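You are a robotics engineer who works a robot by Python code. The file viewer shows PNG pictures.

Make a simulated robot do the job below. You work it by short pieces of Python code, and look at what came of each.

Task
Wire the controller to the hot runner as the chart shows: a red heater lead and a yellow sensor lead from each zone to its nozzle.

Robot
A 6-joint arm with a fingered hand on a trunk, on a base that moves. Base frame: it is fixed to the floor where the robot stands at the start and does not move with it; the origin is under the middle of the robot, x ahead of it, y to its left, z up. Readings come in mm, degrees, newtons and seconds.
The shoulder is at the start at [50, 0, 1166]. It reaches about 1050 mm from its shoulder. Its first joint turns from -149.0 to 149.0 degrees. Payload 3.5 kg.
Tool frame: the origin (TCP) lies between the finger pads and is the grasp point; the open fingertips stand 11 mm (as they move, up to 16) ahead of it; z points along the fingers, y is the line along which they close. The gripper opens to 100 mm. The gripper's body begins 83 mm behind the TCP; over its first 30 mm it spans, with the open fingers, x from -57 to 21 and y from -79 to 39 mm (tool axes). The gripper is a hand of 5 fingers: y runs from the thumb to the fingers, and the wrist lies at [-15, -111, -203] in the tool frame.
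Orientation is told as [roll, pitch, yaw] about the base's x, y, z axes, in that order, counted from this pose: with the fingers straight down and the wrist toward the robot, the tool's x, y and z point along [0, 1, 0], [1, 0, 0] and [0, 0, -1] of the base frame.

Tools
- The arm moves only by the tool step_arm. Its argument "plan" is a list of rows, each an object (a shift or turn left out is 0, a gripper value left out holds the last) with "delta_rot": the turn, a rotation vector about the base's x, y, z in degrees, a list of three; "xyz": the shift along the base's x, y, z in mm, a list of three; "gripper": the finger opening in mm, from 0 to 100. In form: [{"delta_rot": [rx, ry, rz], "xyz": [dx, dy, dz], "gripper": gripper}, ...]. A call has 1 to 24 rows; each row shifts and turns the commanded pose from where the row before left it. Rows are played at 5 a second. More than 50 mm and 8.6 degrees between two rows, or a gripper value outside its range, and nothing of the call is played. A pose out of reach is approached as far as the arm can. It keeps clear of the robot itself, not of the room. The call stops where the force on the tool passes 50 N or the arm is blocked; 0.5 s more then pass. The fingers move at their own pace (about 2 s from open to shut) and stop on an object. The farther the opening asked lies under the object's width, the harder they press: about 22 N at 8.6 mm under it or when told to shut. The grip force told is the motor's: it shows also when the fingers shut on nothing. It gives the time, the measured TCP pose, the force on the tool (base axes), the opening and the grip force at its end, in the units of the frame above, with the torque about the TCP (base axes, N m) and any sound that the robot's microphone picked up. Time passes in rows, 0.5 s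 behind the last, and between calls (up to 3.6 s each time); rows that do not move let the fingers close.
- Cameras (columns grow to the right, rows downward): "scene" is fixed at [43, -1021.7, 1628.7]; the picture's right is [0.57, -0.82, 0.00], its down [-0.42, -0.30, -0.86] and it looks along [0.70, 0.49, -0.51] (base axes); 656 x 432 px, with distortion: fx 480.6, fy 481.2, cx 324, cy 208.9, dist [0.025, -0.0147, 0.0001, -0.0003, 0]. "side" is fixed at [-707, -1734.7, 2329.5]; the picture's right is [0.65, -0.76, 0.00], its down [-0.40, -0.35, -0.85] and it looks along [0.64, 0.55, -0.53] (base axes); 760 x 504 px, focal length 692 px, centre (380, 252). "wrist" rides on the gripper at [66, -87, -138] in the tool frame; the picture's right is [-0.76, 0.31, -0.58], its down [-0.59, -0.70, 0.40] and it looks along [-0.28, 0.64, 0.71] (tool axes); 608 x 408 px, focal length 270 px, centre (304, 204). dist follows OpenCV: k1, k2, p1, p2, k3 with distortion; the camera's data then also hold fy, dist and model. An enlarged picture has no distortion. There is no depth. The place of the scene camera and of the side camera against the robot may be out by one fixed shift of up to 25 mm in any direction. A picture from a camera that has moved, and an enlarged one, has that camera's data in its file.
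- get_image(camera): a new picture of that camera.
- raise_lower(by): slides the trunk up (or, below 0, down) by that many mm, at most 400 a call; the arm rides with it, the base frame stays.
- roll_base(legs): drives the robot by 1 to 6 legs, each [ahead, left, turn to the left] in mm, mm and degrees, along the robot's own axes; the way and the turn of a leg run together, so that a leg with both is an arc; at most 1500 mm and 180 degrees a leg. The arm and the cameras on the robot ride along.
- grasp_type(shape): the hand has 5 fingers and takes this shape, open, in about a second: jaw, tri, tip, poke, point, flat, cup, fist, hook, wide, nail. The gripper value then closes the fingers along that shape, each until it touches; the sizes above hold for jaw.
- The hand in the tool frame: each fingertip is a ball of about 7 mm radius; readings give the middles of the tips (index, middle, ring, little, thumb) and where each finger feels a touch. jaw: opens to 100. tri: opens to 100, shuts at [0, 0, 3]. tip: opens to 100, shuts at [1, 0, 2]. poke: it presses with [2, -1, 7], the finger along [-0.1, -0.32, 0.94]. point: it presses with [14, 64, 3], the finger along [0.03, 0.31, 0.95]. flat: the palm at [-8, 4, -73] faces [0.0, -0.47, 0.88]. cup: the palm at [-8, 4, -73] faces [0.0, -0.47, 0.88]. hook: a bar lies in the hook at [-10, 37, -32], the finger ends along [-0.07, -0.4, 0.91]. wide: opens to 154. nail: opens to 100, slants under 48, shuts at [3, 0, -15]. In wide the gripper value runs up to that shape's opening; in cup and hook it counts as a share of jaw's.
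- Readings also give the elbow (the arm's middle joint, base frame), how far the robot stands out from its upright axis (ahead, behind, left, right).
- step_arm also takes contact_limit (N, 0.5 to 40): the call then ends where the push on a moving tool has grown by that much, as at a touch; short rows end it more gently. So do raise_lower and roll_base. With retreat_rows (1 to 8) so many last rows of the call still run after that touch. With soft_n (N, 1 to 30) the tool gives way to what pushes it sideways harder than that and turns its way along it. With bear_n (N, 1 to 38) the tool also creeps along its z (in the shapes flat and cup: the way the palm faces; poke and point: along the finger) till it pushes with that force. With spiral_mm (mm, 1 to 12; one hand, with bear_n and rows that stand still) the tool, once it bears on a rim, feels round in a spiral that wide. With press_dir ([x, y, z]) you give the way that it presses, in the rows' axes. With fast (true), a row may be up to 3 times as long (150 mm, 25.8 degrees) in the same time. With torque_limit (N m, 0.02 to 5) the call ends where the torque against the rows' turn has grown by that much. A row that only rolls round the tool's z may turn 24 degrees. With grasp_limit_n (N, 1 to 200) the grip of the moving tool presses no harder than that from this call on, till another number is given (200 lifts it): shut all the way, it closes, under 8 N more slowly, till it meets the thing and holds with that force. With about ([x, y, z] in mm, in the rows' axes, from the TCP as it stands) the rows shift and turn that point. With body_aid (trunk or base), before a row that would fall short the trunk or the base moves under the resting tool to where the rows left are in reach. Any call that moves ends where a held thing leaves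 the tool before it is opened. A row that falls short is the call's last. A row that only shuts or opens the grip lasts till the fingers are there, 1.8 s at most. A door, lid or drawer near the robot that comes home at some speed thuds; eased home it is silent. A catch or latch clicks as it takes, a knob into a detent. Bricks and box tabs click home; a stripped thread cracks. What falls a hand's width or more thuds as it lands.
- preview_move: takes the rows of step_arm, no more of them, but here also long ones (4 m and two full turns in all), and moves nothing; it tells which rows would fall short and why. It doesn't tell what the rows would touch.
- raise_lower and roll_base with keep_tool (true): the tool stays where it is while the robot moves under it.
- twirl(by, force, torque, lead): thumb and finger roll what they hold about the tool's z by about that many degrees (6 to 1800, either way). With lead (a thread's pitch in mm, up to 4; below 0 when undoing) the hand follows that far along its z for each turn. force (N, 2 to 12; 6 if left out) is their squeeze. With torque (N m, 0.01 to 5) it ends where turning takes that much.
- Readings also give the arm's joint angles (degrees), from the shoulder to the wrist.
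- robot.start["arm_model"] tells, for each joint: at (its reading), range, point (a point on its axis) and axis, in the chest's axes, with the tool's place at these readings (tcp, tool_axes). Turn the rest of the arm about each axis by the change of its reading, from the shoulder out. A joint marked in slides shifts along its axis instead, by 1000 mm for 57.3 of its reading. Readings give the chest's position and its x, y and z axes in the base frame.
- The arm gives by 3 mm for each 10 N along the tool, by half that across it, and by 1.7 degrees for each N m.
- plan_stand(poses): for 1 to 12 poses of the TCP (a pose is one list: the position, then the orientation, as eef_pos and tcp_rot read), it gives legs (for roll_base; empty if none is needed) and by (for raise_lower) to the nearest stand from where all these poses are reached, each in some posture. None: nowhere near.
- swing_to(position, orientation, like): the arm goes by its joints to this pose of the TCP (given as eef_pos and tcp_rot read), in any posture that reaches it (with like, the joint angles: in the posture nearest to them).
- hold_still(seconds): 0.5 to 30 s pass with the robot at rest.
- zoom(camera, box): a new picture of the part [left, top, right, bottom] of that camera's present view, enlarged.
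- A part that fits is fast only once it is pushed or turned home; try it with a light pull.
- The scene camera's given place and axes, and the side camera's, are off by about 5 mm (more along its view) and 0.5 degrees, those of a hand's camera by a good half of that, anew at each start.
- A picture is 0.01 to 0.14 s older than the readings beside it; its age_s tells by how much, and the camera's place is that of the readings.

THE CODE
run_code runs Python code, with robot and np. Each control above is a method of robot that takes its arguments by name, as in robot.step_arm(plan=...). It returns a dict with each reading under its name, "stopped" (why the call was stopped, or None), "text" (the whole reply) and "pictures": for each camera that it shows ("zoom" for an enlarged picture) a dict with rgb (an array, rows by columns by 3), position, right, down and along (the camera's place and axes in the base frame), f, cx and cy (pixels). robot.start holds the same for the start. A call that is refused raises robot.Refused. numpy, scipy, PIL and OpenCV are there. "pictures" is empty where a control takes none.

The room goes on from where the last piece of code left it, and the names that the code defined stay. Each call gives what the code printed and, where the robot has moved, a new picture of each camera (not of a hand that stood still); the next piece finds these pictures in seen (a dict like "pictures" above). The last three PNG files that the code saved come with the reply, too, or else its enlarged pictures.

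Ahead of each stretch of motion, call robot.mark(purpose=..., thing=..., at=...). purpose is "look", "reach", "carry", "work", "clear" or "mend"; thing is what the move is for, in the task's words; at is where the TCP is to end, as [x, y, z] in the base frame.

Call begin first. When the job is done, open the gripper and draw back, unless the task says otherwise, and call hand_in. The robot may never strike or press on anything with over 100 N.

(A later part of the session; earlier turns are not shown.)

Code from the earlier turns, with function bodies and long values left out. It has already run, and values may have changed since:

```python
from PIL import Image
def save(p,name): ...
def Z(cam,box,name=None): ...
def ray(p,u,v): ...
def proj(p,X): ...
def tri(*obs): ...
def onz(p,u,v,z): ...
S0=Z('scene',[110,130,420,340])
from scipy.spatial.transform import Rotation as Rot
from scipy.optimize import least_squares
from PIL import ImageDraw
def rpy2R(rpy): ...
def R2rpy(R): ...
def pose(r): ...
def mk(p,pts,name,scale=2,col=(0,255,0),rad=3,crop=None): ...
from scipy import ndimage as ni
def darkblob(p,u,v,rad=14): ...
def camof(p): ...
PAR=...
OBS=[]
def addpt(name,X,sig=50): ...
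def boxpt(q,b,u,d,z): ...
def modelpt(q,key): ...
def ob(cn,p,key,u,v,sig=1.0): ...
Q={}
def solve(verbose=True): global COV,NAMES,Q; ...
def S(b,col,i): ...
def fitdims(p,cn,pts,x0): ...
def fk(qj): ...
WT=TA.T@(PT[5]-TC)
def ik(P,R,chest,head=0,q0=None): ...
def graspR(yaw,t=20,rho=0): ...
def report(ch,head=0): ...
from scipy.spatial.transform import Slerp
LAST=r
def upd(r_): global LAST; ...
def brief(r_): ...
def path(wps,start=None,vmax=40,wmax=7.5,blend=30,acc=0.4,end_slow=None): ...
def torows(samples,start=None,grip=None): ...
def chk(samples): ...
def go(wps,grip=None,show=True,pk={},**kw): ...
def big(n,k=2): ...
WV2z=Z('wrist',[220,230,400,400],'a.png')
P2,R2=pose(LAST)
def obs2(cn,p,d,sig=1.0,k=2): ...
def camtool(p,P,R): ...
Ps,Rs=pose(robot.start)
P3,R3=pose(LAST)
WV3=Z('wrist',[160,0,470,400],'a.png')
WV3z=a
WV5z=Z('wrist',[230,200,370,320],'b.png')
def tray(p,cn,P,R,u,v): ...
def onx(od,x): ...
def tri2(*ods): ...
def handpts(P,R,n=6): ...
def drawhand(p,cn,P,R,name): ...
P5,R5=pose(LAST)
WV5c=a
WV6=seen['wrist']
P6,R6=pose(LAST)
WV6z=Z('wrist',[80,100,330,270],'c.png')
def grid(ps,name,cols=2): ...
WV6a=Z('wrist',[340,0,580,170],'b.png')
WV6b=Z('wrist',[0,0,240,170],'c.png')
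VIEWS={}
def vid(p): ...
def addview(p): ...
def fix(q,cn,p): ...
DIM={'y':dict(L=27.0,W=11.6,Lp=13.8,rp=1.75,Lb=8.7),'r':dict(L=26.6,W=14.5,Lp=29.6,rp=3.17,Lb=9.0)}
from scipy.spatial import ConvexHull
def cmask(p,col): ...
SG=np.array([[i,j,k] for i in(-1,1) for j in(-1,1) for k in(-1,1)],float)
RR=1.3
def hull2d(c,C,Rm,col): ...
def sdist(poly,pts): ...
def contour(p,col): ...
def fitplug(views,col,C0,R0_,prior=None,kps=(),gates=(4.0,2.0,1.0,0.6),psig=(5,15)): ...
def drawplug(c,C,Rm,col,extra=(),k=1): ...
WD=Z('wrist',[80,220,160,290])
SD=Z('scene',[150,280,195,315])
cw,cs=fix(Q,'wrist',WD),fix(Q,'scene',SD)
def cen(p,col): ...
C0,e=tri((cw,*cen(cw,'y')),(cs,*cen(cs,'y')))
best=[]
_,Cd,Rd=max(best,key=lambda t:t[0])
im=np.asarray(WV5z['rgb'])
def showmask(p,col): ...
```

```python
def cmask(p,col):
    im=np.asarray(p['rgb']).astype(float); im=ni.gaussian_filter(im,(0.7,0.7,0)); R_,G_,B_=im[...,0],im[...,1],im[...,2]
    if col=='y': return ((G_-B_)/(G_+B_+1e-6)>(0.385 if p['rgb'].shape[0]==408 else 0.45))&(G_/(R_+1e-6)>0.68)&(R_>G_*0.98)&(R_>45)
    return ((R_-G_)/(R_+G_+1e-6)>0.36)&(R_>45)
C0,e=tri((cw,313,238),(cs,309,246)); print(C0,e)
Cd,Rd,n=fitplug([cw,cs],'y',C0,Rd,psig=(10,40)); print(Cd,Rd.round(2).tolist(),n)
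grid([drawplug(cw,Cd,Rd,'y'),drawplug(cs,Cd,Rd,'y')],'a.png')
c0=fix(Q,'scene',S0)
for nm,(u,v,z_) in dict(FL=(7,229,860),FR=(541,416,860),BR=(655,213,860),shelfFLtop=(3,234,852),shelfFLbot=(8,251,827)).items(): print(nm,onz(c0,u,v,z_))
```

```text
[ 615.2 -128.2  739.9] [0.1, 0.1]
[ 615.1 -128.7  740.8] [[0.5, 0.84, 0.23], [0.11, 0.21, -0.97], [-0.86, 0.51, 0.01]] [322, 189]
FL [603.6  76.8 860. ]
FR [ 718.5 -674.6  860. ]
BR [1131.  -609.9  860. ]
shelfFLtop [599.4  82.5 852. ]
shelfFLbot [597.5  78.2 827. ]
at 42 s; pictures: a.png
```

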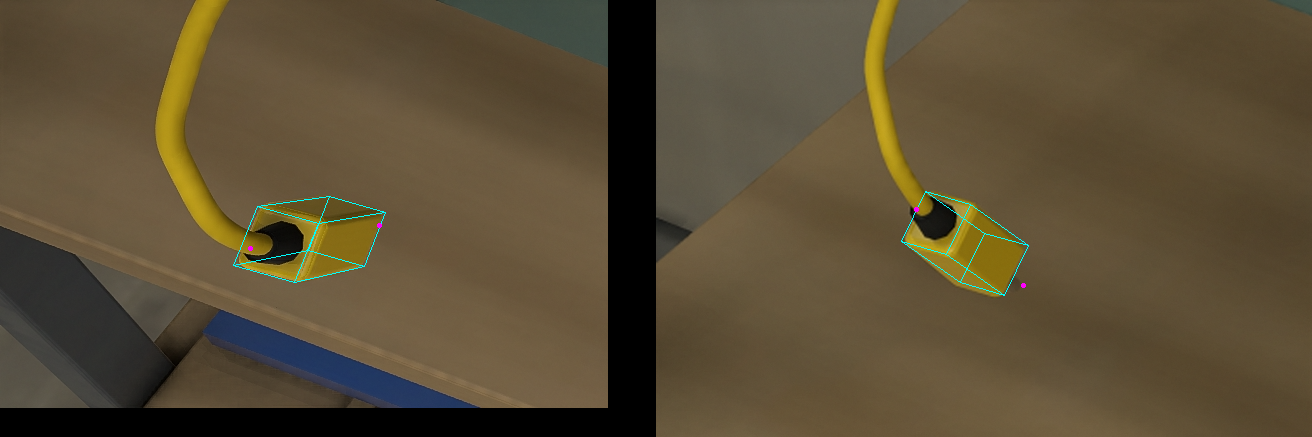

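```python
def obb(c,ax,half): return (np.array(c,float),np.array(ax,float),np.array(half,float))
def yawR(a): return Rot.from_euler('z',a,degrees=True).as_matrix()
def obstacles():
    O={}
    for b in 'ch': O[b]=obb(boxpt(Q,b,0,Q['D'+b]/2,Q['H']/2),yawR(Q[b+'a']),[Q['W']/2,Q['D'+b]/2,Q['H']/2])
    O['nozzles']=obb(boxpt(Q,'h',0,Q['Dh']/2+3,Q['H']+25),yawR(Q['ha']),[105,15,25])
    Rb=yawR(8.7); FL=np.array([599,83,0])
    O['board']=obb(FL+Rb@[215,-600,0]+[0,0,842.5],Rb,[215,600,17.5])
    O['wall']=obb(FL+Rb@[500,-400,1000],Rb,[50,1500,1000])
    O['sign']=obb(FL+Rb@[425,-55,895],Rb,[5,55,36])
    return O
OB=obstacles()
def dbox(o,X):
    c,A,h=o; q=np.abs((X-c)@A)-h
    return np.linalg.norm(np.maximum(q,0),axis=-1)+np.minimum(q.max(-1),0)
def boompts(P,R,chest=None):
    ch=np.array(LAST['chest position']) if chest is None else np.array(chest,float)
    w=P+R@WT; s=ch+[50.7,-1.5,0]; b=(w-s)/np.linalg.norm(w-s)
    return np.array([w-b*d for d in(50,100,150,200,280)]),np.array([45,48,68,68,75])
def clear(samples,O=None,chest=None,skip=0):
    O=O or OB; out={}
    for i,(P_,R_) in enumerate(samples):
        X,rs=handpts(P_,R_); Xb,rb=boompts(P_,R_,chest); X=np.vstack([X,Xb]); rs=np.r_[rs,rb]
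        for n,o in O.items():
            d=dbox(o,X)-rs; j=d.argmin()
            if n not in out or d[j]<out[n][0]: out[n]=(round(float(d[j]),1),i,int(j//6))
    return {k:v for k,v in out.items() if v[0]<40}
def go(wps,grip=None,show=True,pk={},**kw):
    sm=path(wps,**pk); bad=chk(sm)
    if bad: raise RuntimeError(f'joint limits {bad}')
    rows=torows(sm,grip=grip)
    for i in range(0,len(rows),24):
        r_=upd(robot.step_arm(plan=rows[i:i+24],**kw))
        if r_['stopped']: break
    if show or r_['stopped']: brief(r_)
    if r_['stopped'] and 'contact_limit' not in kw: raise RuntimeError('stopped')
    if r_['stopped'] and 'left the tool' in r_['stopped']: raise RuntimeError('stopped')
    return r_
xp=Rd[:,0]; yp=-Rd[:,2]; Rf=np.array([xp,yp,np.cross(xp,yp)]).T@Rot.from_euler('y',8,degrees=True).as_matrix()
print(Rf.round(2).tolist(),(Rf.T@xp).round(2).tolist())
Ppre=Cd-Rf[:,2]*65+[0,0,150]
sm=path([([590,-270,930],Slerp([0,1],Rot.from_matrix([pose(LAST)[1],Rf]))(0.2).as_matrix()),(Ppre,Rf)])
print(len(sm),chk(sm),clear(sm))
ch=np.array(LAST['chest position'])
for p_,R_ in sm[::3]+sm[-1:]: print(p_,ik(p_,R_,ch))
print(robot.preview_move(plan=torows(sm)[:24])['text'])
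ch2=ch-[0,0,150]
for p_,R_ in [(Cd,Rf),([540,-170,870],graspR(185,8)),([500,-200,870],graspR(195,8)),([470,-260,870],graspR(205,8)),([450,-300,870],graspR(200,8))]: print(ik(np.array(p_,float),R_,ch2))
```

```text
[[0.38, -0.23, 0.9], [0.08, 0.97, 0.22], [-0.92, -0.01, 0.38]] [0.99, -0.0, 0.14]
22 [(3, 3, np.float64(-1.2)), (4, 3, np.float64(-2.5)), (5, 3, np.float64(-3.4)), (6, 3, np.float64(-4.0)), (7, 3, np.float64(-4.5)), (8, 3, np.float64(-4.7)), (9, 3, np.float64(-4.8)), (10, 3, np.float64(-4.7)), (11, 3, np.float64(-4.4)), (11, 6, np.float64(-172.5)), (12, 3, np.float64(-3.9)), (12, 6, np.float64(177.5)), (13, 3, np.float64(-3.3)), (14, 3, np.float64(-2.6)), (15, 3, np.float64(-1.9)), (16, 3, np.float64(-1.0)), (17, 3, np.float64(-0.2))] {'c': (25.0, 0, 4)}
[ 632.5 -296.5  925. ] [ 27.6  84.    0.    3.4  38.9 -63.2 -40.2]
[ 600.2 -276.3  928.8] [ 27.3  80.9   0.   -1.2  48.3 -50.8 -63.6]
[ 585.7 -253.5  921.7] [  26.3   73.7    0.    -4.    70.6  -40.7 -101.2]
[ 579.6 -230.2  909.9] [  25.3   64.1    0.    -4.8  100.4  -42.9 -147.5]
[ 573.5 -206.8  898.1] [ 24.9  55.4   0.   -3.9 116.8 -56.4 177.5]
[ 567.4 -183.5  886.3] [ 24.9  49.4   0.   -1.9 120.  -72.2 153.4]
[ 561.3 -160.1  874.6] [ 24.9  46.7   0.    0.7 116.3 -85.6 133.8]
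[ 556.8 -143.   865.9] [ 24.6  46.3   0.    2.6 111.  -93.3 120.3]
[ 556.8 -143.   865.9] [ 24.6  46.3   0.    2.6 111.  -93.3 120.3]
would fall short: row 4, 5, 6, 7, 8, 9, 10, 11, 12, 13, 14, 15, 16, 17, 18, 19, 20, 21, 22 (row 4: joint 3 at its end (1 is at the shoulder); short by 12.0 mm and 6.0 degrees; another posture of the arm reaches the last pose; with body_aid the robot looks for a place from which the rows are in reach)
fingertips at the last pose, as now bent (base frame): [[557.0, -148.0, 862.0], [516.0, -166.0, 858.0], [515.0, -170.0, 873.0], [504.0, -172.0, 878.0], [555.0, -144.0, 873.0]]
[ 19.6  51.7   0.    3.8 114.3 -87.7 123.8]
[  14.2   95.4    0.     4.7   35.  -112.1  -97.9]
[  16.8   95.5    0.     3.8   31.2 -119.1 -109.4]
[  21.9   95.5    0.     3.9   24.1 -126.1 -125.2]
[  27.6   95.6    0.     3.6   23.7 -126.5 -126. ]
at 45 s; pictures: scene, wrist, side
```

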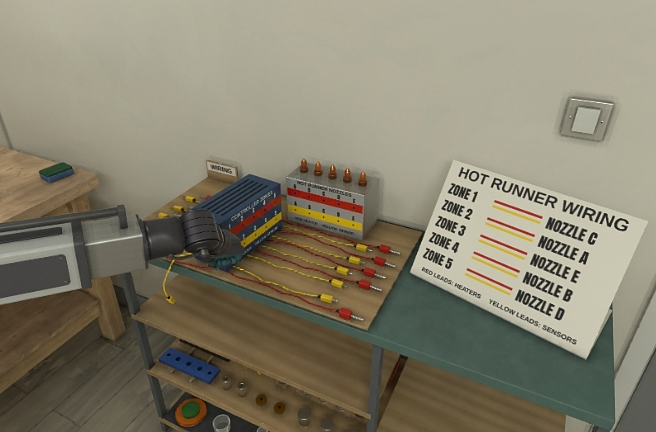

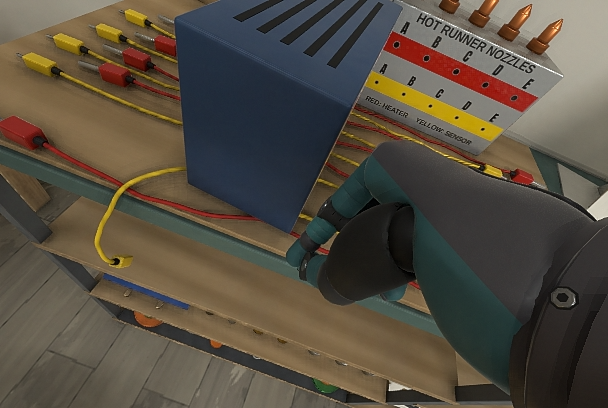

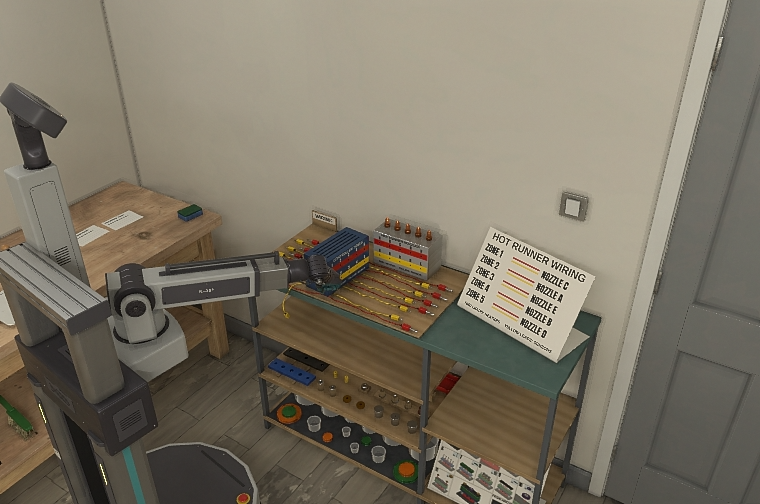

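```python
def ikflip(q):
    q=q.copy(); q[4]=(q[4]+360)%360-180; q[5]=-q[5]; q[6]=(q[6]+360)%360-180; return q
for t_ in (0,-20):
  Rf=np.array([-xp,-yp,np.cross(xp,yp)]).T@Rot.from_euler('y',t_,degrees=True).as_matrix()
  print(Rf.round(2).tolist(),(Rf.T@xp).round(2).tolist())
  for ch_ in ([-1,-138,1165],[-1,-138,1015],[-100,-138,1015],[-100,-138,900],[-100,-138,800]):
    print(ch_,ik(Cd-Rf[:,2]*65,Rf,np.array(ch_,float)),ik(Cd,Rf,np.array(ch_,float)))
for ch_ in ([-100,-138,1165],[-100,-138,1015],[-100,-138,900]):
  print(ch_)
  for p_,R_ in [([540,-170,870],graspR(5,0)),([500,-200,870],graspR(15,0)),([470,-260,870],graspR(25,0)),([470,-380,870],graspR(45,0)),([560,-470,870],graspR(60,0))]: print(ik(np.array(p_,float),R_,np.array(ch_,float)))
```

```text
[[-0.5, 0.23, 0.84], [-0.11, -0.97, 0.21], [0.86, 0.01, 0.51]] [-1.0, 0.0, 0.0]
[-1, -138, 1165] [ -11.4   29.8    0.    10.5 -145.3  -90.3  -89.3] [ -11.7   35.4    0.    10.6 -144.8  -85.9  -92.6]
[-1, -138, 1015] [ -11.4   37.8    0.     3.3 -145.   -83.8  -93.8] [ -11.7   44.5    0.     4.  -144.1  -78.5  -98. ]
[-100, -138, 1015] [  -8.7   45.1    0.     7.  -146.6  -76.7  -96.6] [  -9.3   50.9    0.     8.1 -145.1  -72.2 -100.3]
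[-100, -138, 900] [  -8.7   54.     0.     2.7 -145.   -69.4 -101.8] [  -9.3   60.1    0.     4.4 -143.   -64.8 -106.2]
[-100, -138, 800] [  -8.7   63.8    0.    -0.2 -142.4  -61.5 -108.2] [  -9.3   69.9    0.     2.  -139.6  -57.2 -113.1]
[[-0.18, 0.23, 0.96], [-0.03, -0.97, 0.23], [0.98, 0.01, 0.18]] [-0.94, 0.0, 0.34]
[-1, -138, 1165] [ -11.3   30.8    0.     5.2 -143.6  -73.7 -102.2] [ -11.7   36.7    0.     6.6 -142.   -69.1 -106.1]
[-1, -138, 1015] [ -11.3   40.7    0.    -1.8 -141.4  -65.8 -108.6] [ -11.7   47.3    0.     0.2 -138.8  -60.9 -113.6]
[-100, -138, 1015] [  -8.5   48.9    0.     2.1 -141.5  -58.1 -112.6] [  -9.2   54.1    0.     4.5 -138.6  -54.5 -117.2]
[-100, -138, 900] [  -8.5   60.     0.    -1.7 -136.2  -49.8 -121.6] [  -9.2   64.8    0.     1.2 -132.4  -46.9 -126.9]
[-100, -138, 800] [  -8.5   72.2    0.    -4.1 -127.3  -41.6 -134.4] [  -9.2   76.     0.    -0.7 -123.   -40.  -139.7]
[-100, -138, 1165]
[ -8.   80.8   0.    5.6 -37.3 -84.5  97.9]
[ -4.9  79.7   0.    2.1 -37.8 -75.7  88.2]
[  3.2  78.6   0.   -0.6 -36.2 -64.1  73.8]
[ 21.8  78.7   0.   -0.4 -19.4 -45.6  32.7]
[ 29.7  81.    0.    6.3  -0.4 -43.9   0.5]
[-100, -138, 1015]
[ -8.   95.8   0.    5.3 -37.3 -96.4  88.9]
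[ -4.9  96.5   0.    1.8 -36.4 -89.1  78. ]
[  3.2  97.2   0.   -1.  -32.7 -79.4  62.8]
[ 21.8  97.1   0.   -0.7 -15.5 -63.2  25.9]
[ 29.7  95.7   0.    6.   -0.3 -58.6   0.4]
[-100, -138, 900]
[  -8.   106.8    0.     6.6  -38.6 -105.1   82. ]
[ -4.9 108.8   0.    3.2 -37.  -99.   70.7]
[  3.2 110.6   0.    0.6 -32.1 -90.8  55.6]
[ 21.8 110.4   0.    0.8 -14.2 -76.1  22.3]
[ 29.7 106.5   0.    7.3  -0.3 -69.5   0.3]
at 45 s; pictures: none, as the robot has not moved
```

```python
def margin(q):
    m=[(q[1]-38),(138-q[1]),q[3]*3,(19-q[3])*3,164-abs(q[4]),115-abs(q[5]),172-abs(q[6])]
    return min(m)
RfA=np.array([xp,yp,np.cross(xp,yp)]).T@Rot.from_euler('y',8,degrees=True).as_matrix()
pulls=[([520,-180,872],graspR(182,8)),([490,-250,872],graspR(195,8)),([450,-330,872],graspR(200,8)),([716,-320,905],graspR(92.7,8))]
res=[]
for x_ in range(-250,51,50):
  for y_ in range(-650,-99,50):
    for z_ in (1065,1115,1165,1210):
      ch_=np.array([x_,y_,z_],float)
      m1=min(margin(ikflip(ik(Cd-RfA[:,2]*d,RfA,ch_))) for d in (0,60))
      m2=min(margin(ik(np.array(p_,float),R_,ch_)) for p_,R_ in pulls)
      res.append((min(m1,m2),m1,m2,x_,y_,z_))
res.sort(reverse=True)
for r_ in res[:8]: print(np.round(r_,0))
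ch_=np.array(res[0][3:],float)
print(ikflip(ik(Cd,RfA,ch_)))
for p_,R_ in pulls: print(ik(np.array(p_,float),R_,ch_))
```

```text
[  15.   15.   17. -100. -600. 1065.]
[  15.   15.   17.  -50. -650. 1065.]
[  14.   14.   14. -100. -550. 1065.]
[  13.   13.   16. -100. -650. 1065.]
[  13.   15.   13. -150. -550. 1065.]
[  13.   13.   13.  -50. -600. 1065.]
[  12.   12.   20. -100. -600. 1115.]
[  12.   12.   14. -150. -500. 1115.]
[-32.4  57.    0.   13.2 -24.5  54.1 -83.4]
[-26.8  90.5   0.   12.1  36.7 -81.6 -65.1]
[-22.7  90.5   0.   10.4  37.6 -92.1 -78.7]
[-17.5  90.5   0.    7.2  37.  -98.3 -86.9]
[-19.6  93.2   0.   12.5  -4.8 -55.7  20.9]
at 45 s; pictures: none, as the robot has not moved
```

```python
pulls=[([520,-180,885],graspR(168,8)),([490,-250,885],graspR(175,8)),([450,-330,885],graspR(180,8)),([716,-320,905],graspR(92.7,8))]
for y_ in (-138,-200,-250,-300,-350):
  res=[]
  for x_ in range(-250,51,25):
    for z_ in (1065,1115,1165,1210):
      ch_=np.array([x_,y_,z_],float)
      m1=min(margin(ikflip(ik(Cd-RfA[:,2]*d,RfA,ch_))) for d in (0,60))
      m2=min(margin(ik(np.array(p_,float),R_,ch_)) for p_,R_ in pulls)
      ds=np.linalg.norm(np.array([570,-140,810])-ch_-[50,0,0])
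      res.append((min(m1,m2,(ds-710)/6),m1,m2,ds,x_,y_,z_))
  res.sort(reverse=True); print(np.round(res[0],0))
ch_=np.array([-125,-280,1115.])
print(ikflip(ik(Cd,RfA,ch_)),ikflip(ik(Cd-60*RfA[:,2],RfA,ch_)))
for p_,R_ in pulls: print(ik(np.array(p_,float),R_,ch_))
save(seen['side'],'a.png')
```

```text
[   8.    8.    9.  758. -150. -138. 1165.]
[   9.   11.    9.  761. -175. -200. 1115.]
[   9.   11.   11.  767. -175. -250. 1115.]
[  11.   11.   13.  776. -175. -300. 1115.]
[  11.   11.   14.  787. -175. -350. 1115.]
[  0.1  50.4   0.   11.8 -52.1  75.4 -65.2] [  1.8  45.9   0.   10.4 -52.5  79.2 -68.1]
[  1.5  87.1   0.    7.7  37.7 -87.7 -78.6]
[  7.9  87.    0.    7.1  36.7 -95.7 -89.3]
[  15.7   87.     0.     6.3   34.3 -103.2  -99.9]
[  7.3  89.    0.   11.9  15.2 -54.  -12.4]
at 45 s; pictures: a.png
```

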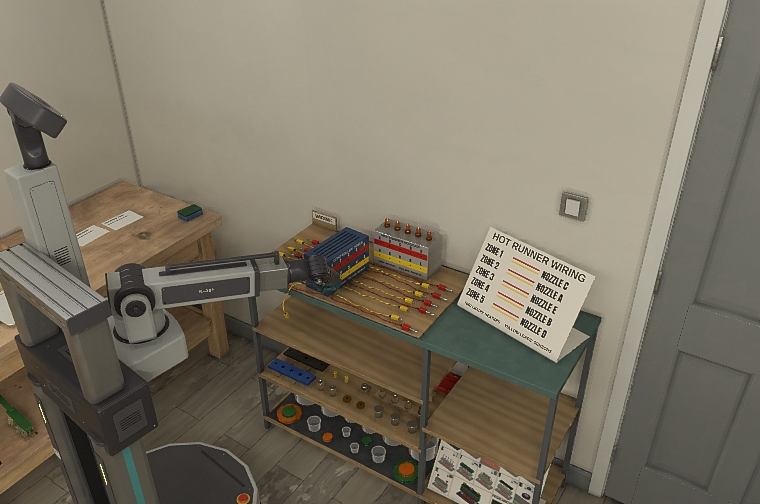

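```python
robot.mark(purpose='mend',thing='hanging plug of yellow sensor lead 1',at=[float(x) for x in Cd])
r=upd(robot.roll_base(legs=[[-150,-60,0]])); brief(r)
r=upd(robot.grasp_type(shape='tri')); print(r['text'])
def chest():
    ax=np.array(LAST['chest axes']); return np.array(LAST['chest position'],float),np.degrees(np.arctan2(ax[0][1],ax[0][0]))
def fkw(qj):
    ch,hd=chest(); p_,R_=fk(qj); Rz=yawR(hd); return ch+Rz@p_,Rz@R_
def solve_arm(Pt,w3,q0):
    def f(x):
        q=q0.copy(); q[[0,1,3]]=x; q[4:]=w3; return fkw(q)[0]-Pt
    s=least_squares(f,q0[[0,1,3]]); q=q0.copy(); q[[0,1,3]]=s.x; q[4:]=w3; return q
def wristpath(pts,qa,qb,n):
    """TCP along a Bezier through pts, wrist joints straight from qa to qb"""
    pts=np.array(pts,float); out=[];qs=[];q=qa.copy()
    i=np.arange(n); v=np.minimum(1,np.minimum((i+1)*0.4,(n-i)*0.4)); u=np.cumsum(v)/v.sum()
    for t in u:
        b=pts.copy()
        while len(b)>1: b=b[:-1]*(1-t)+b[1:]*t
        q=solve_arm(b[0],qa[4:]*(1-t)+qb[4:]*t,q); out.append(fkw(q)); qs.append(q)
    return out,np.array(qs)
Pn,Rn=pose(LAST); qa=ik(Pn,Rn,*chest()); Ppre=Cd-RfA[:,2]*55; qb=ikflip(ik(Ppre,RfA,*chest())); print(qa,qb)
sm,qs=wristpath([Pn,[585,-290,790],Ppre],qa,qb,24); print(qs[::3]); print(clear(sm))
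rows=torows(sm,grip=36); print(max(np.linalg.norm(x['delta_rot']) for x in rows),max(np.linalg.norm(x['xyz']) for x in rows))
print(robot.preview_move(plan=rows)['text'])
```

```text
stopped: None | t: 46.5 | eef_pos: [489.7, -357.9, 925.4] | tcp_rot: [20.1, 0.1, 6.0] | force: [-1.0, -1.0, 0.5] | moment: [0.0, 0.03, -0.02] | grip_width: 0.0 | grasp_force: 22.2 | fingertips: [[4.2, -5.6, -2.1], [-9.1, -12.6, -44.9], [-24.3, -16.6, -41.2], [-32.6, -15.4, -49.0], [-7.0, -0.8, 0.7]] | joint angles: [27.7, 84.3, 0.0, 4.2, 38.1, -65.3, -37.3]
t: 47.6
eef_pos: [490.3, -358.5, 925.6]
tcp_rot: [20.1, 0.2, 6.0]
force: [0.7, 0.2, -0.6]
moment: [-0.03, -0.03, 0.01]
grip_width: 95.6
grasp_force: 0.0
shape: tri
fingertips: [[7.9, 54.7, 0.6], [-8.7, 48.9, 3.9], [-24.3, -16.6, -41.2], [-32.6, -15.4, -49.0], [0.5, -54.1, 4.6]]
joint angles: [27.7, 84.3, 0.0, 4.2, 38.1, -65.3, -37.3]
elbow: [302.5, -407.2, 1121.6]
trunk travel left (down, up): [-661.0, 49.0]
robot x, y, heading: [-145.5, -200.8, -0.1]
stands out: [709.0, 337.0, 318.0, 320.0]
chest position: [-148.5, -197.9, 1164.8]
chest axes: [[1.0, -0.0005, 0.0007], [0.0005, 1.0, -0.0001], [-0.0007, 0.0001, 1.0]]
[ 27.5  84.4   0.    4.1  38.1 -65.2 -37.2] [ 10.7  45.2   0.   13.8 -59.3  84.9 -65. ]
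[[ 26.4  84.2   0.    3.8  36.3 -62.5 -37.7]
 [ 18.7  80.7   0.    2.3  24.2 -43.7 -41.2]
 [ 11.3  74.3   0.    1.5  11.1 -23.6 -44.9]
 [  6.4  66.2   0.    1.6  -1.9  -3.5 -48.6]
 [  4.6  58.1   0.    2.6 -15.   16.6 -52.4]
 [  5.6  51.4   0.    4.7 -28.   36.7 -56.1]
 [  8.1  46.9   0.    7.8 -41.   56.7 -59.8]
 [ 10.4  45.2   0.   11.9 -54.1  76.8 -63.5]]
{}
7.599677948806083 15.47528171123492
every row is in reach
fingertips at the last pose, as now bent (base frame): [[556.0, -87.0, 712.0], [554.0, -92.0, 728.0], [523.0, -168.0, 726.0], [512.0, -169.0, 731.0], [581.0, -192.0, 721.0]]
at 48 s; pictures: scene, wrist, side
```

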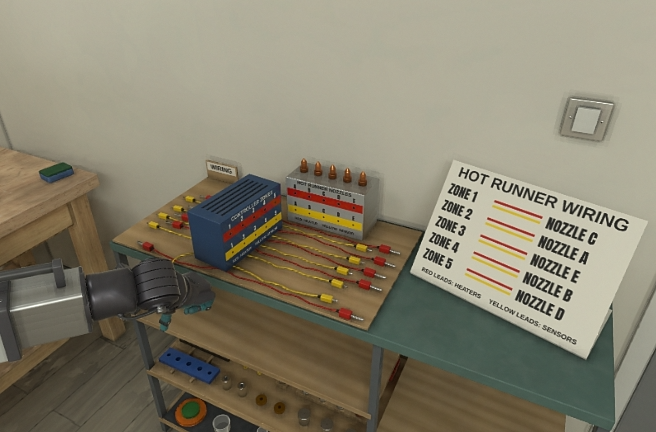

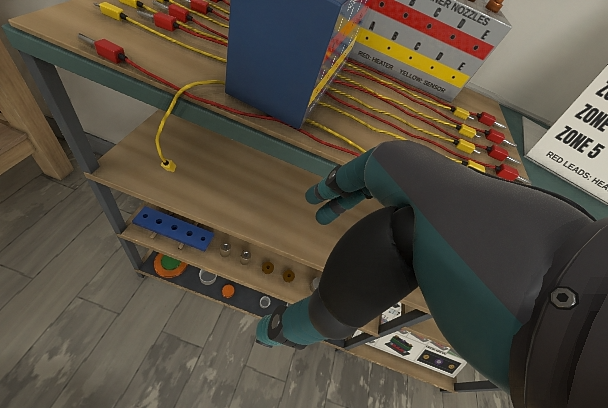

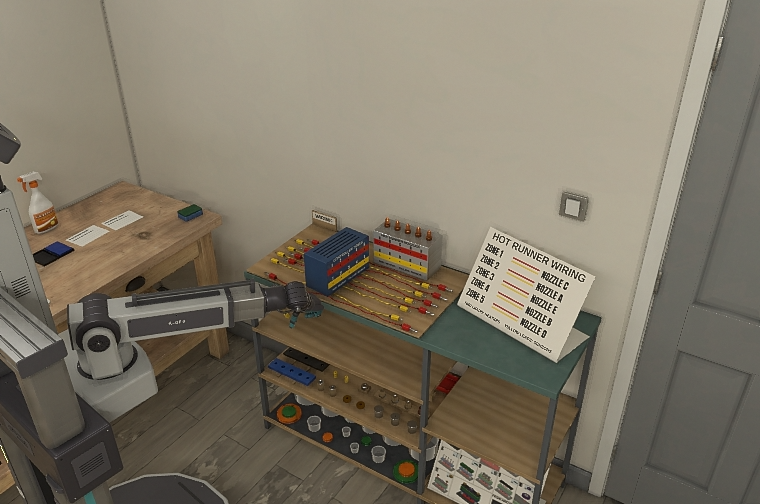

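```python
WV7=seen['wrist']; WV7z=Z('wrist',[130,130,210,200])
r=upd(robot.step_arm(plan=rows)); brief(r)
def zbox(cn,X,half_mm,base=None):
    """zoom on a 3D point"""
    p0=base if base is not None else robot.get_image(camera=cn)['pictures'][cn]
    c=fix(Q,cn,p0); u,v=proj(c,X); h=half_mm*c['f']/((np.asarray(X)-c['position'])@c['along']); H_,W_=p0['rgb'].shape[:2]
    h=max(h,H_/12); w=h*W_/H_
    u=np.clip(u,w,W_-w); v=np.clip(v,h,H_-h)
    return Z(cn,[int(round(u-w)),int(round(v-h)),int(round(u+w)),int(round(v+h))])
WV8z=zbox('wrist',Cd,35)
cw=fix(Q,'wrist',WV8z); c7=fix(Q,'wrist',WV7z)
grid([drawplug(cw,Cd,Rd,'y'),drawplug(c7,Cd,Rd,'y')],'a.png')
```

```text
stopped: None | t: 52.9 | eef_pos: [566.5, -140.9, 717.8] | tcp_rot: [-112.4, 0.8, 103.2] | force: [-0.5, -0.9, -0.9] | moment: [0.02, 0.03, 0.02] | grip_width: 35.7 | grasp_force: 0.1 | fingertips: [[9.3, 24.7, 3.5], [-8.5, 24.8, 3.9], [-24.3, -16.6, -41.2], [-32.6, -15.4, -49.0], [0.2, -26.9, 2.2]] | joint angles: [11.0, 45.1, 0.0, 13.9, -59.3, 84.9, -65.1] | joints allow a turn about the tool's z of: [70.0, -90.0]
at 53 s; pictures: scene, wrist, side, a.png
```

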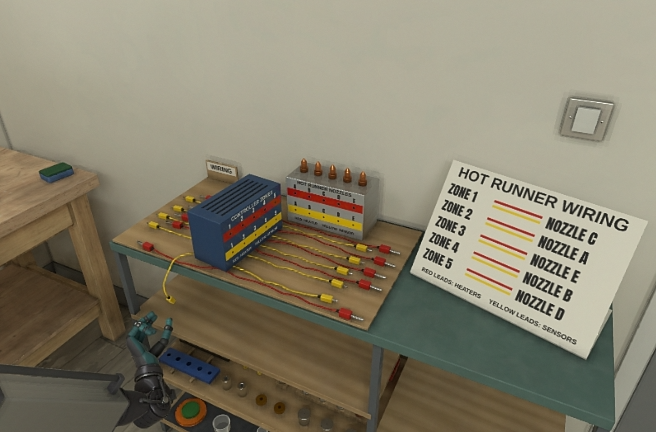

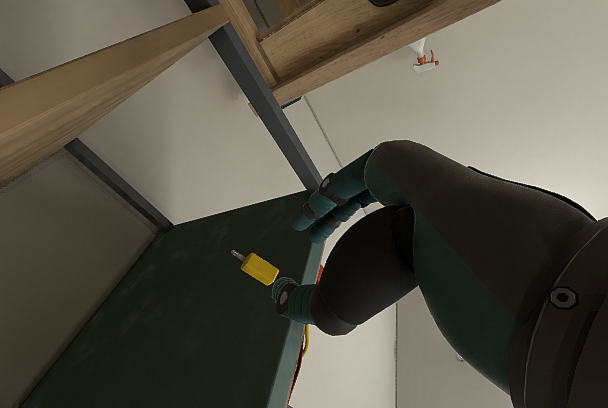

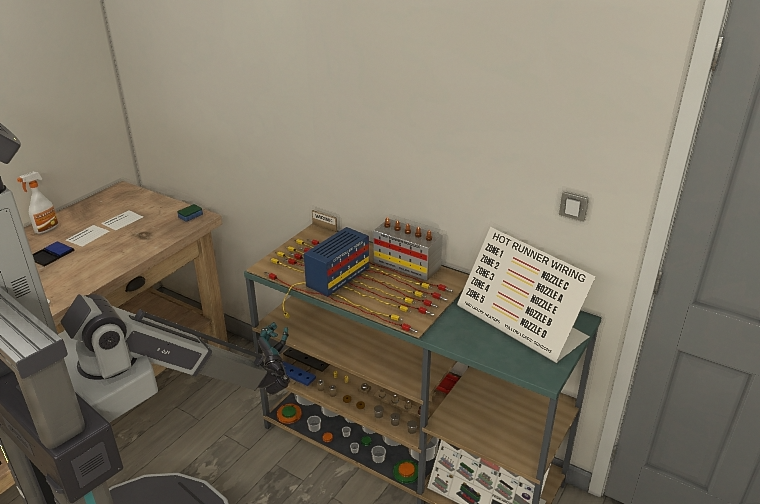

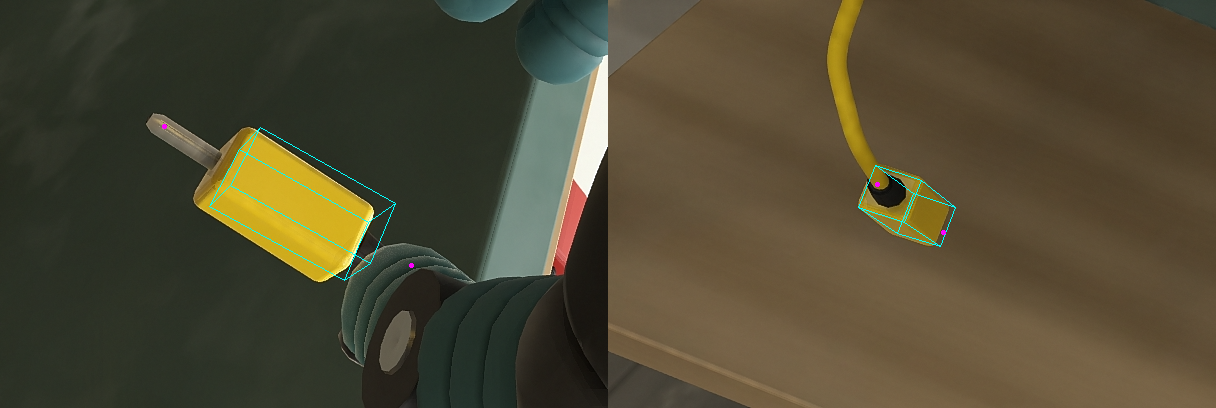

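```python
Cd,Rd,n=fitplug([cw,c7,fix(Q,'wrist',WD),cs],'y',Cd,Rd,psig=(10,40),kps=[(0,'tip',151,120,2)]); print(Cd,Rd.round(2).tolist(),n)
# weigh the nearest view most: refit on it alone, held loosely to the common fit
Cd2,Rd2,n=fitplug([cw],'y',Cd,Rd,psig=(1,3),kps=[(0,'tip',151,120,2)]); print(Cd2,Rd2.round(2).tolist(),n)
grid([drawplug(cw,Cd2,Rd2,'y'),drawplug(c7,Cd2,Rd2,'y')],'a.png')
xp=Rd2[:,0]; yp=-Rd2[:,2]; RfA=np.array([xp,yp,np.cross(xp,yp)]).T@Rot.from_euler('y',8,degrees=True).as_matrix()
Pg=Cd2-RfA@np.array([0.5,0,1.5])
def go(wps,grip=None,show=True,pk={},flip=False,**kw):
    sm=path(wps,**pk)
    if not flip:
        bad=chk(sm)
        if bad: raise RuntimeError(f'joint limits {bad}')
    rows=torows(sm,grip=grip)
    for i in range(0,len(rows),24):
        r_=upd(robot.step_arm(plan=rows[i:i+24],**kw))
        if r_['stopped']: break
    if show or r_['stopped']: brief(r_)
    if r_['stopped'] and ('contact_limit' not in kw or 'left the tool' in r_['stopped']): raise RuntimeError('stopped')
    return r_
r=go([(Pg,RfA)],grip=28,flip=True,pk=dict(vmax=20))
WV9z=Z('wrist',[230,200,370,320],'b.png'); SD9=zbox('scene',Cd2,50); save(SD9,'c.png')
```

```text
[ 615.9 -127.7  739.5] [[0.45, 0.85, 0.28], [0.1, 0.26, -0.96], [-0.89, 0.46, 0.04]] [64, 126, 226, 246]
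[ 617.6 -129.6  739.1] [[0.54, 0.84, 0.08], [0.22, -0.05, -0.97], [-0.81, 0.54, -0.21]] [408]
stopped: None | t: 54.5 | eef_pos: [614.8, -129.6, 740.7] | tcp_rot: [-116.0, -11.8, 95.0] | force: [0.3, -0.1, -0.5] | moment: [-0.03, 0.03, 0.0] | grip_width: 29.6 | grasp_force: 0.1 | fingertips: [[8.4, 21.4, 3.8], [-9.0, 21.1, 3.4], [-24.3, -16.6, -41.2], [-32.6, -15.4, -49.0], [-0.1, -22.1, 2.3]] | joint angles: [4.4, 45.7, 0.0, 15.3, -39.2, 83.1, -65.3] | joints allow a turn about the tool's z of: [40.0, -90.0]
at 55 s; pictures: scene, wrist, side, a.png, b.png, c.png
```

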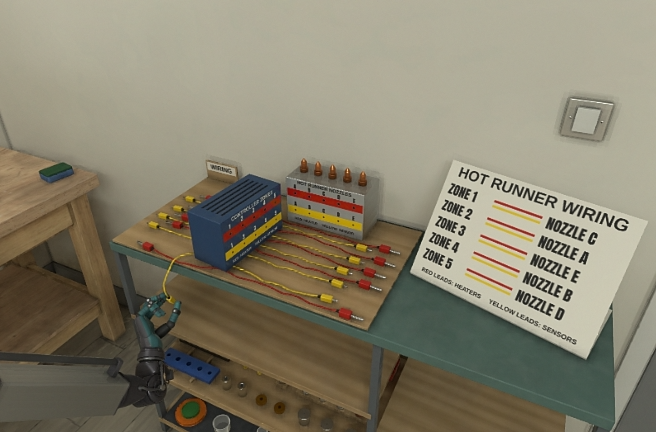

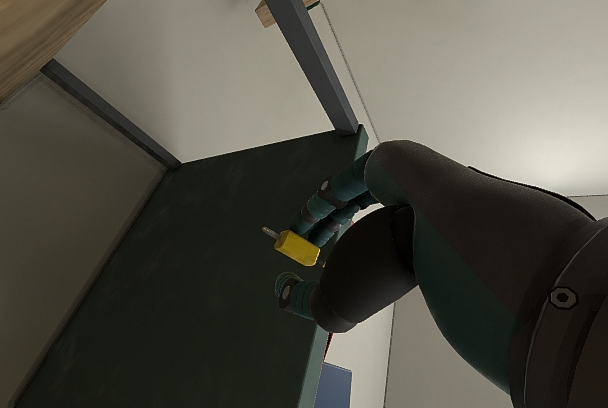

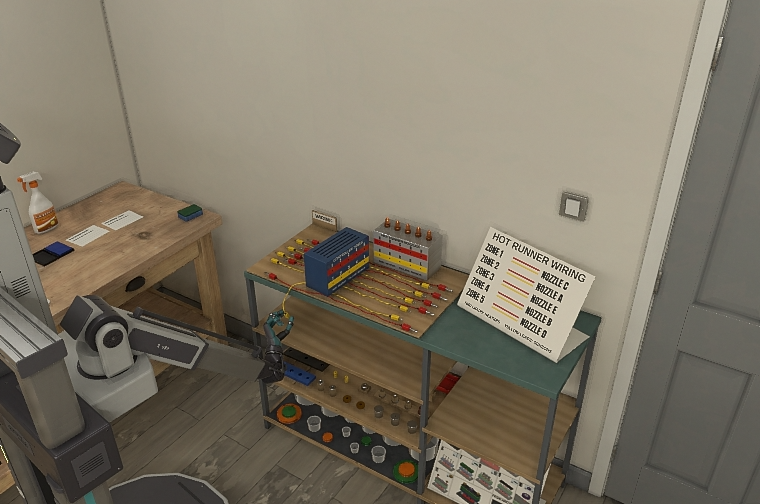

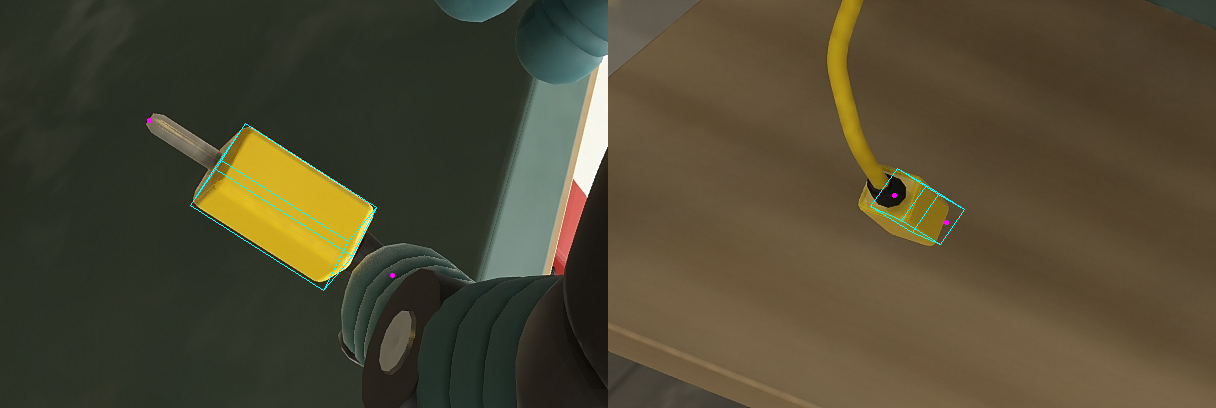

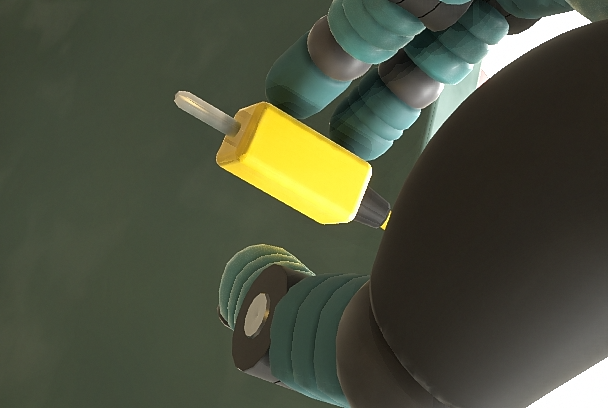

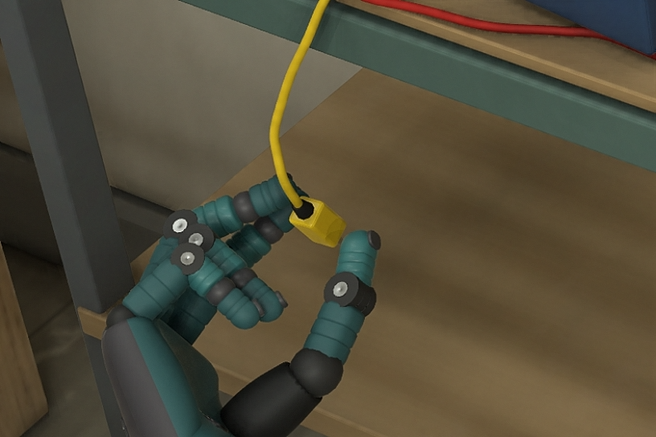

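```python
P9,R9=pose(LAST); c9=fix(Q,'wrist',WV9z); s9=fix(Q,'scene',SD9)
X,e=tri((c9,294,163),(s9,317,222)); print(R9.T@(X-P9),e)
C_,R_,n=fitplug([c9,s9],'y',X,Rd,psig=(10,20),kps=[(0,'tip',178,97,2),(0,'boot',387,218,3),(1,'boot',297,203,2)])
print(R9.T@(C_-P9),(R9.T@R_).round(2).tolist(),n,C_)
tp=[P9+R9@np.array(t) for t in LAST['fingertips']]
grid([drawplug(c9,C_,R_,'y',extra=tp),drawplug(s9,C_,R_,'y',extra=tp)],'a.png')
```

```text
[1.9 0.6 1.1] [1.9, 1.9]
[ 2.9 -1.8  1. ] [[0.99, 0.02, -0.11], [-0.11, -0.0, -0.99], [-0.02, 1.0, -0.0]] [300, 48] [ 617.1 -130.8  738.2]
at 55 s; pictures: a.png
```

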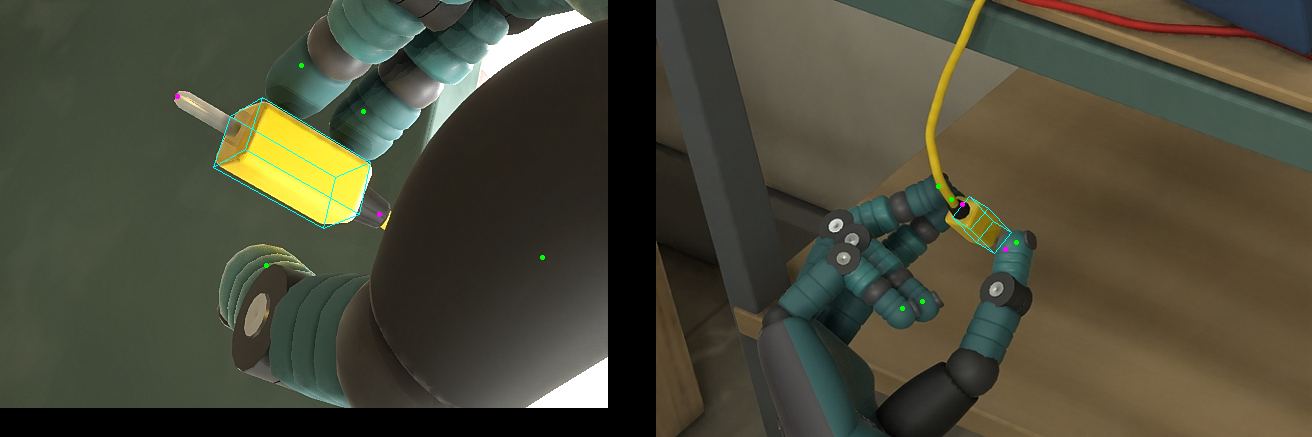

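```python
np.set_printoptions(precision=2)
Mt0=np.array([[-0.7570,-0.5883,-0.2842],[0.3059,-0.7035,0.6416],[-0.5773,0.3987,0.7126]])
for nm,p_,(P_,R_x) in [('start',robot.start['pictures']['wrist'],(Ps,Rs)),('v2',WV2z,(P2,R2)),('v3',WV3z,(P3,R3)),('v5',WV5z,(P5,R5)),('v6',WV6,(P6,R6)),('v9',WV9z,(P9,R9))]:
    t_,M_=camtool(p_,P_,R_x); print(nm,t_,Mt0.T@(t_-[66,-87,-138]),np.degrees(Rot.from_matrix(Mt0.T@M_).as_rotvec()))
print([round(Q[f'wrist_t{i}'],2) for i in range(3)],[round(Q[f'wrist_r{i}'],2) for i in range(3)])
np.set_printoptions(precision=1)
print(WV9z['f'],WV9z['cx'],WV9z['cy'],WV9z['rgb'].shape)
a=drawplug(WV9z,C_,R_,'y',extra=tp,k=2); Image.fromarray(a).save('a.png')
```

```text
start [  66.26  -86.16 -138.97] [ 0.62 -1.13 -0.22] [-0.01 -0.11 -0.  ]
v2 [  65.26  -86.47 -137.44] [0.4  0.29 0.95] [ 0.03  0.05 -0.06]
v3 [  63.99  -86.38 -137.19] [1.25 1.07 1.55] [-0.02  0.06  0.06]
v5 [  66.36  -85.28 -138.82] [ 0.73 -1.75  0.42] [-0.17 -0.02  0.11]
v6 [  65.33  -87.02 -138.88] [ 1.01  0.05 -0.45] [-0.04 -0.08 -0.09]
v9 [  66.1   -86.69 -137.07] [-0.51  0.09  0.83] [-0.07 -0.11 -0.06]
[np.float64(-1.35), np.float64(2.74), np.float64(-7.36)] [np.float64(-0.08), np.float64(0.13), np.float64(0.18)]
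917.0 317.6 13.6 (408, 608, 3)
at 55 s; pictures: a.png
```

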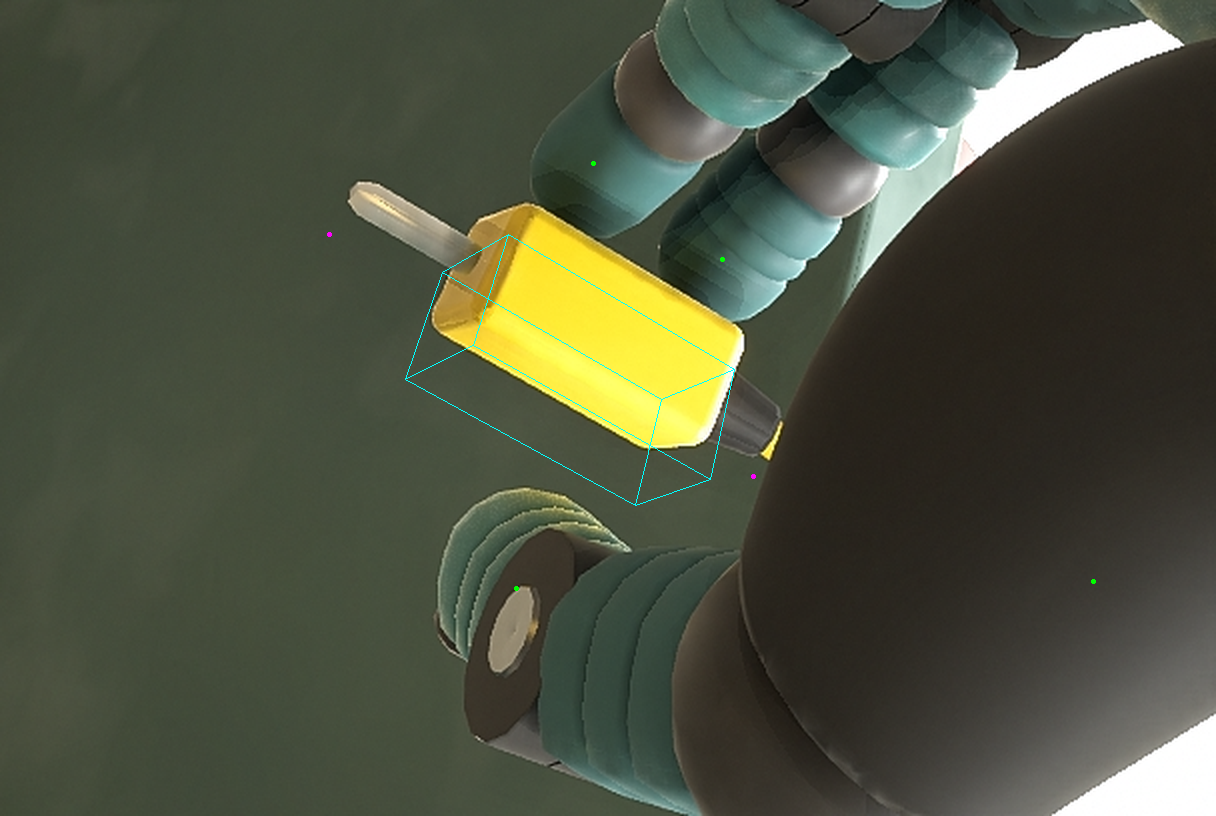

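```python
PAR['wrist_t0']=(0,0.6); PAR['wrist_t1']=(0,0.6)
ob('scene',SD9,tp[4],358,246,2.5); ob('scene',SD9,tp[2],266,305,2.5); ob('scene',SD9,tp[3],243,310,2.5)
addpt('sD',Cd,20)
for p_,uv,cn in ((WV9z,(294,163),'wrist'),(SD9,(317,222),'scene'),(WD,(312,238),'wrist'),(SD,(309,246),'scene'),(WV7z,(294,205),'wrist'),(WV8z,(284,204),'wrist')):
    if cn=='wrist': addview(p_)
    ob(cn,p_,('p','sD'),*uv,2.0)
solve()
print({v:[round(float(Q[f'{v}_t{i}']),1) for i in range(3)] for v in VIEWS.values()})
print(R9.T@(modelpt(Q,('p','sD'))-P9))
```

```text
z0=860.40±0.48 cx=805.39±0.72 cy=-278.38±0.75 ca=2.79±0.09 hx=980.17±0.88 hy=-374.94±0.88 ha=-81.31±0.10 s=44.94±0.06 zr=99.55±0.33 zy=44.58±0.33 W=238.15±0.61 H=144.43±0.40 Dc=109.08±0.42 Dh=108.08±1.49 sh_t0=2.77±5.57 sh_t1=-12.53±4.96 sh_t2=-1.58±4.90 scene_t0=-0.62±3.62 scene_r0=-0.49±0.05 scene_t1=-2.10±3.66 scene_r1=-0.01±0.08 scene_t2=5.55±6.58 scene_r2=-0.03±0.04 side_t0=2.22±3.72 side_r0=-0.25±0.06 side_t1=2.93±3.74 side_r1=-0.30±0.08 side_t2=-8.49±6.75 side_r2=0.16±0.04 wrist_t0=-0.44±0.47 wrist_r0=-0.11±0.07 wrist_t1=1.03±0.58 wrist_r1=0.07±0.09 wrist_t2=-6.32±0.81 wrist_r2=0.11±0.09
rms 0.8 [('wrist', "('b', 'rt2', 7.2)", [2.7, 2.5]), ('scene', "('b', 'FL', 0)", [-0.2, -2.7]), ('wrist', "('b', 'yt3', 5.75)", [4.8, 1.3]), ('wrist', "('b', 'yt4', 5.75)", [3.4, 2.0]), ('wrist', "('b', 'yt3', 5.75)", [2.9, 1.1])]
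{'v0': [-0.5, 0.2, 0.5], 'v1': [0.2, 0.5, -0.1], 'v2': [0.3, 1.3, -1.0], 'v3': [-0.3, 1.0, -0.3], 'v4': [-0.2, 0.4, -0.3], 'v5': [-0.3, -0.9, 0.3], 'v6': [-0.3, 0.4, -0.4], 'v7': [-0.8, -1.9, 0.7], 'v8': [0.3, -0.4, 0.1], 'v9': [0.4, 0.3, 0.3], 'v10': [0.3, 0.3, -0.0]}
[2.6 1.9 1.5]
at 55 s; pictures: none, as the robot has not moved
```

```python
r=upd(robot.step_arm(plan=[{'xyz':[float(x) for x in R9@[1,0,0]],'gripper':0},{'gripper':0},{},{},{},{}])); brief(r)
WVa=Z('wrist',[230,200,370,320],'a.png')
```

```text
stopped: None | t: 56.2 | eef_pos: [616.9, -128.6, 739.2] | tcp_rot: [-116.0, -11.7, 95.0] | force: [0.0, 0.7, 0.3] | mean force: [0.0, 0.01, -0.06] | moment: [-0.04, -0.02, 0.0] | grip_width: 14.4 | grasp_force: 19.9 | fingertips: [[9.0, 12.7, 3.3], [-8.4, 11.6, 3.9], [-24.3, -16.6, -41.2], [-32.6, -15.4, -49.0], [0.7, -16.0, 2.5]] | touch: [None, [-9.3, 6.5, 3.8], None, None, [1.2, -8.0, 2.4]] | joint angles: [4.4, 45.7, 0.0, 15.4, -39.2, 83.1, -65.4] | joints allow a turn about the tool's z of: [40.0, -90.0]
at 56 s; pictures: scene, wrist, side, a.png
```

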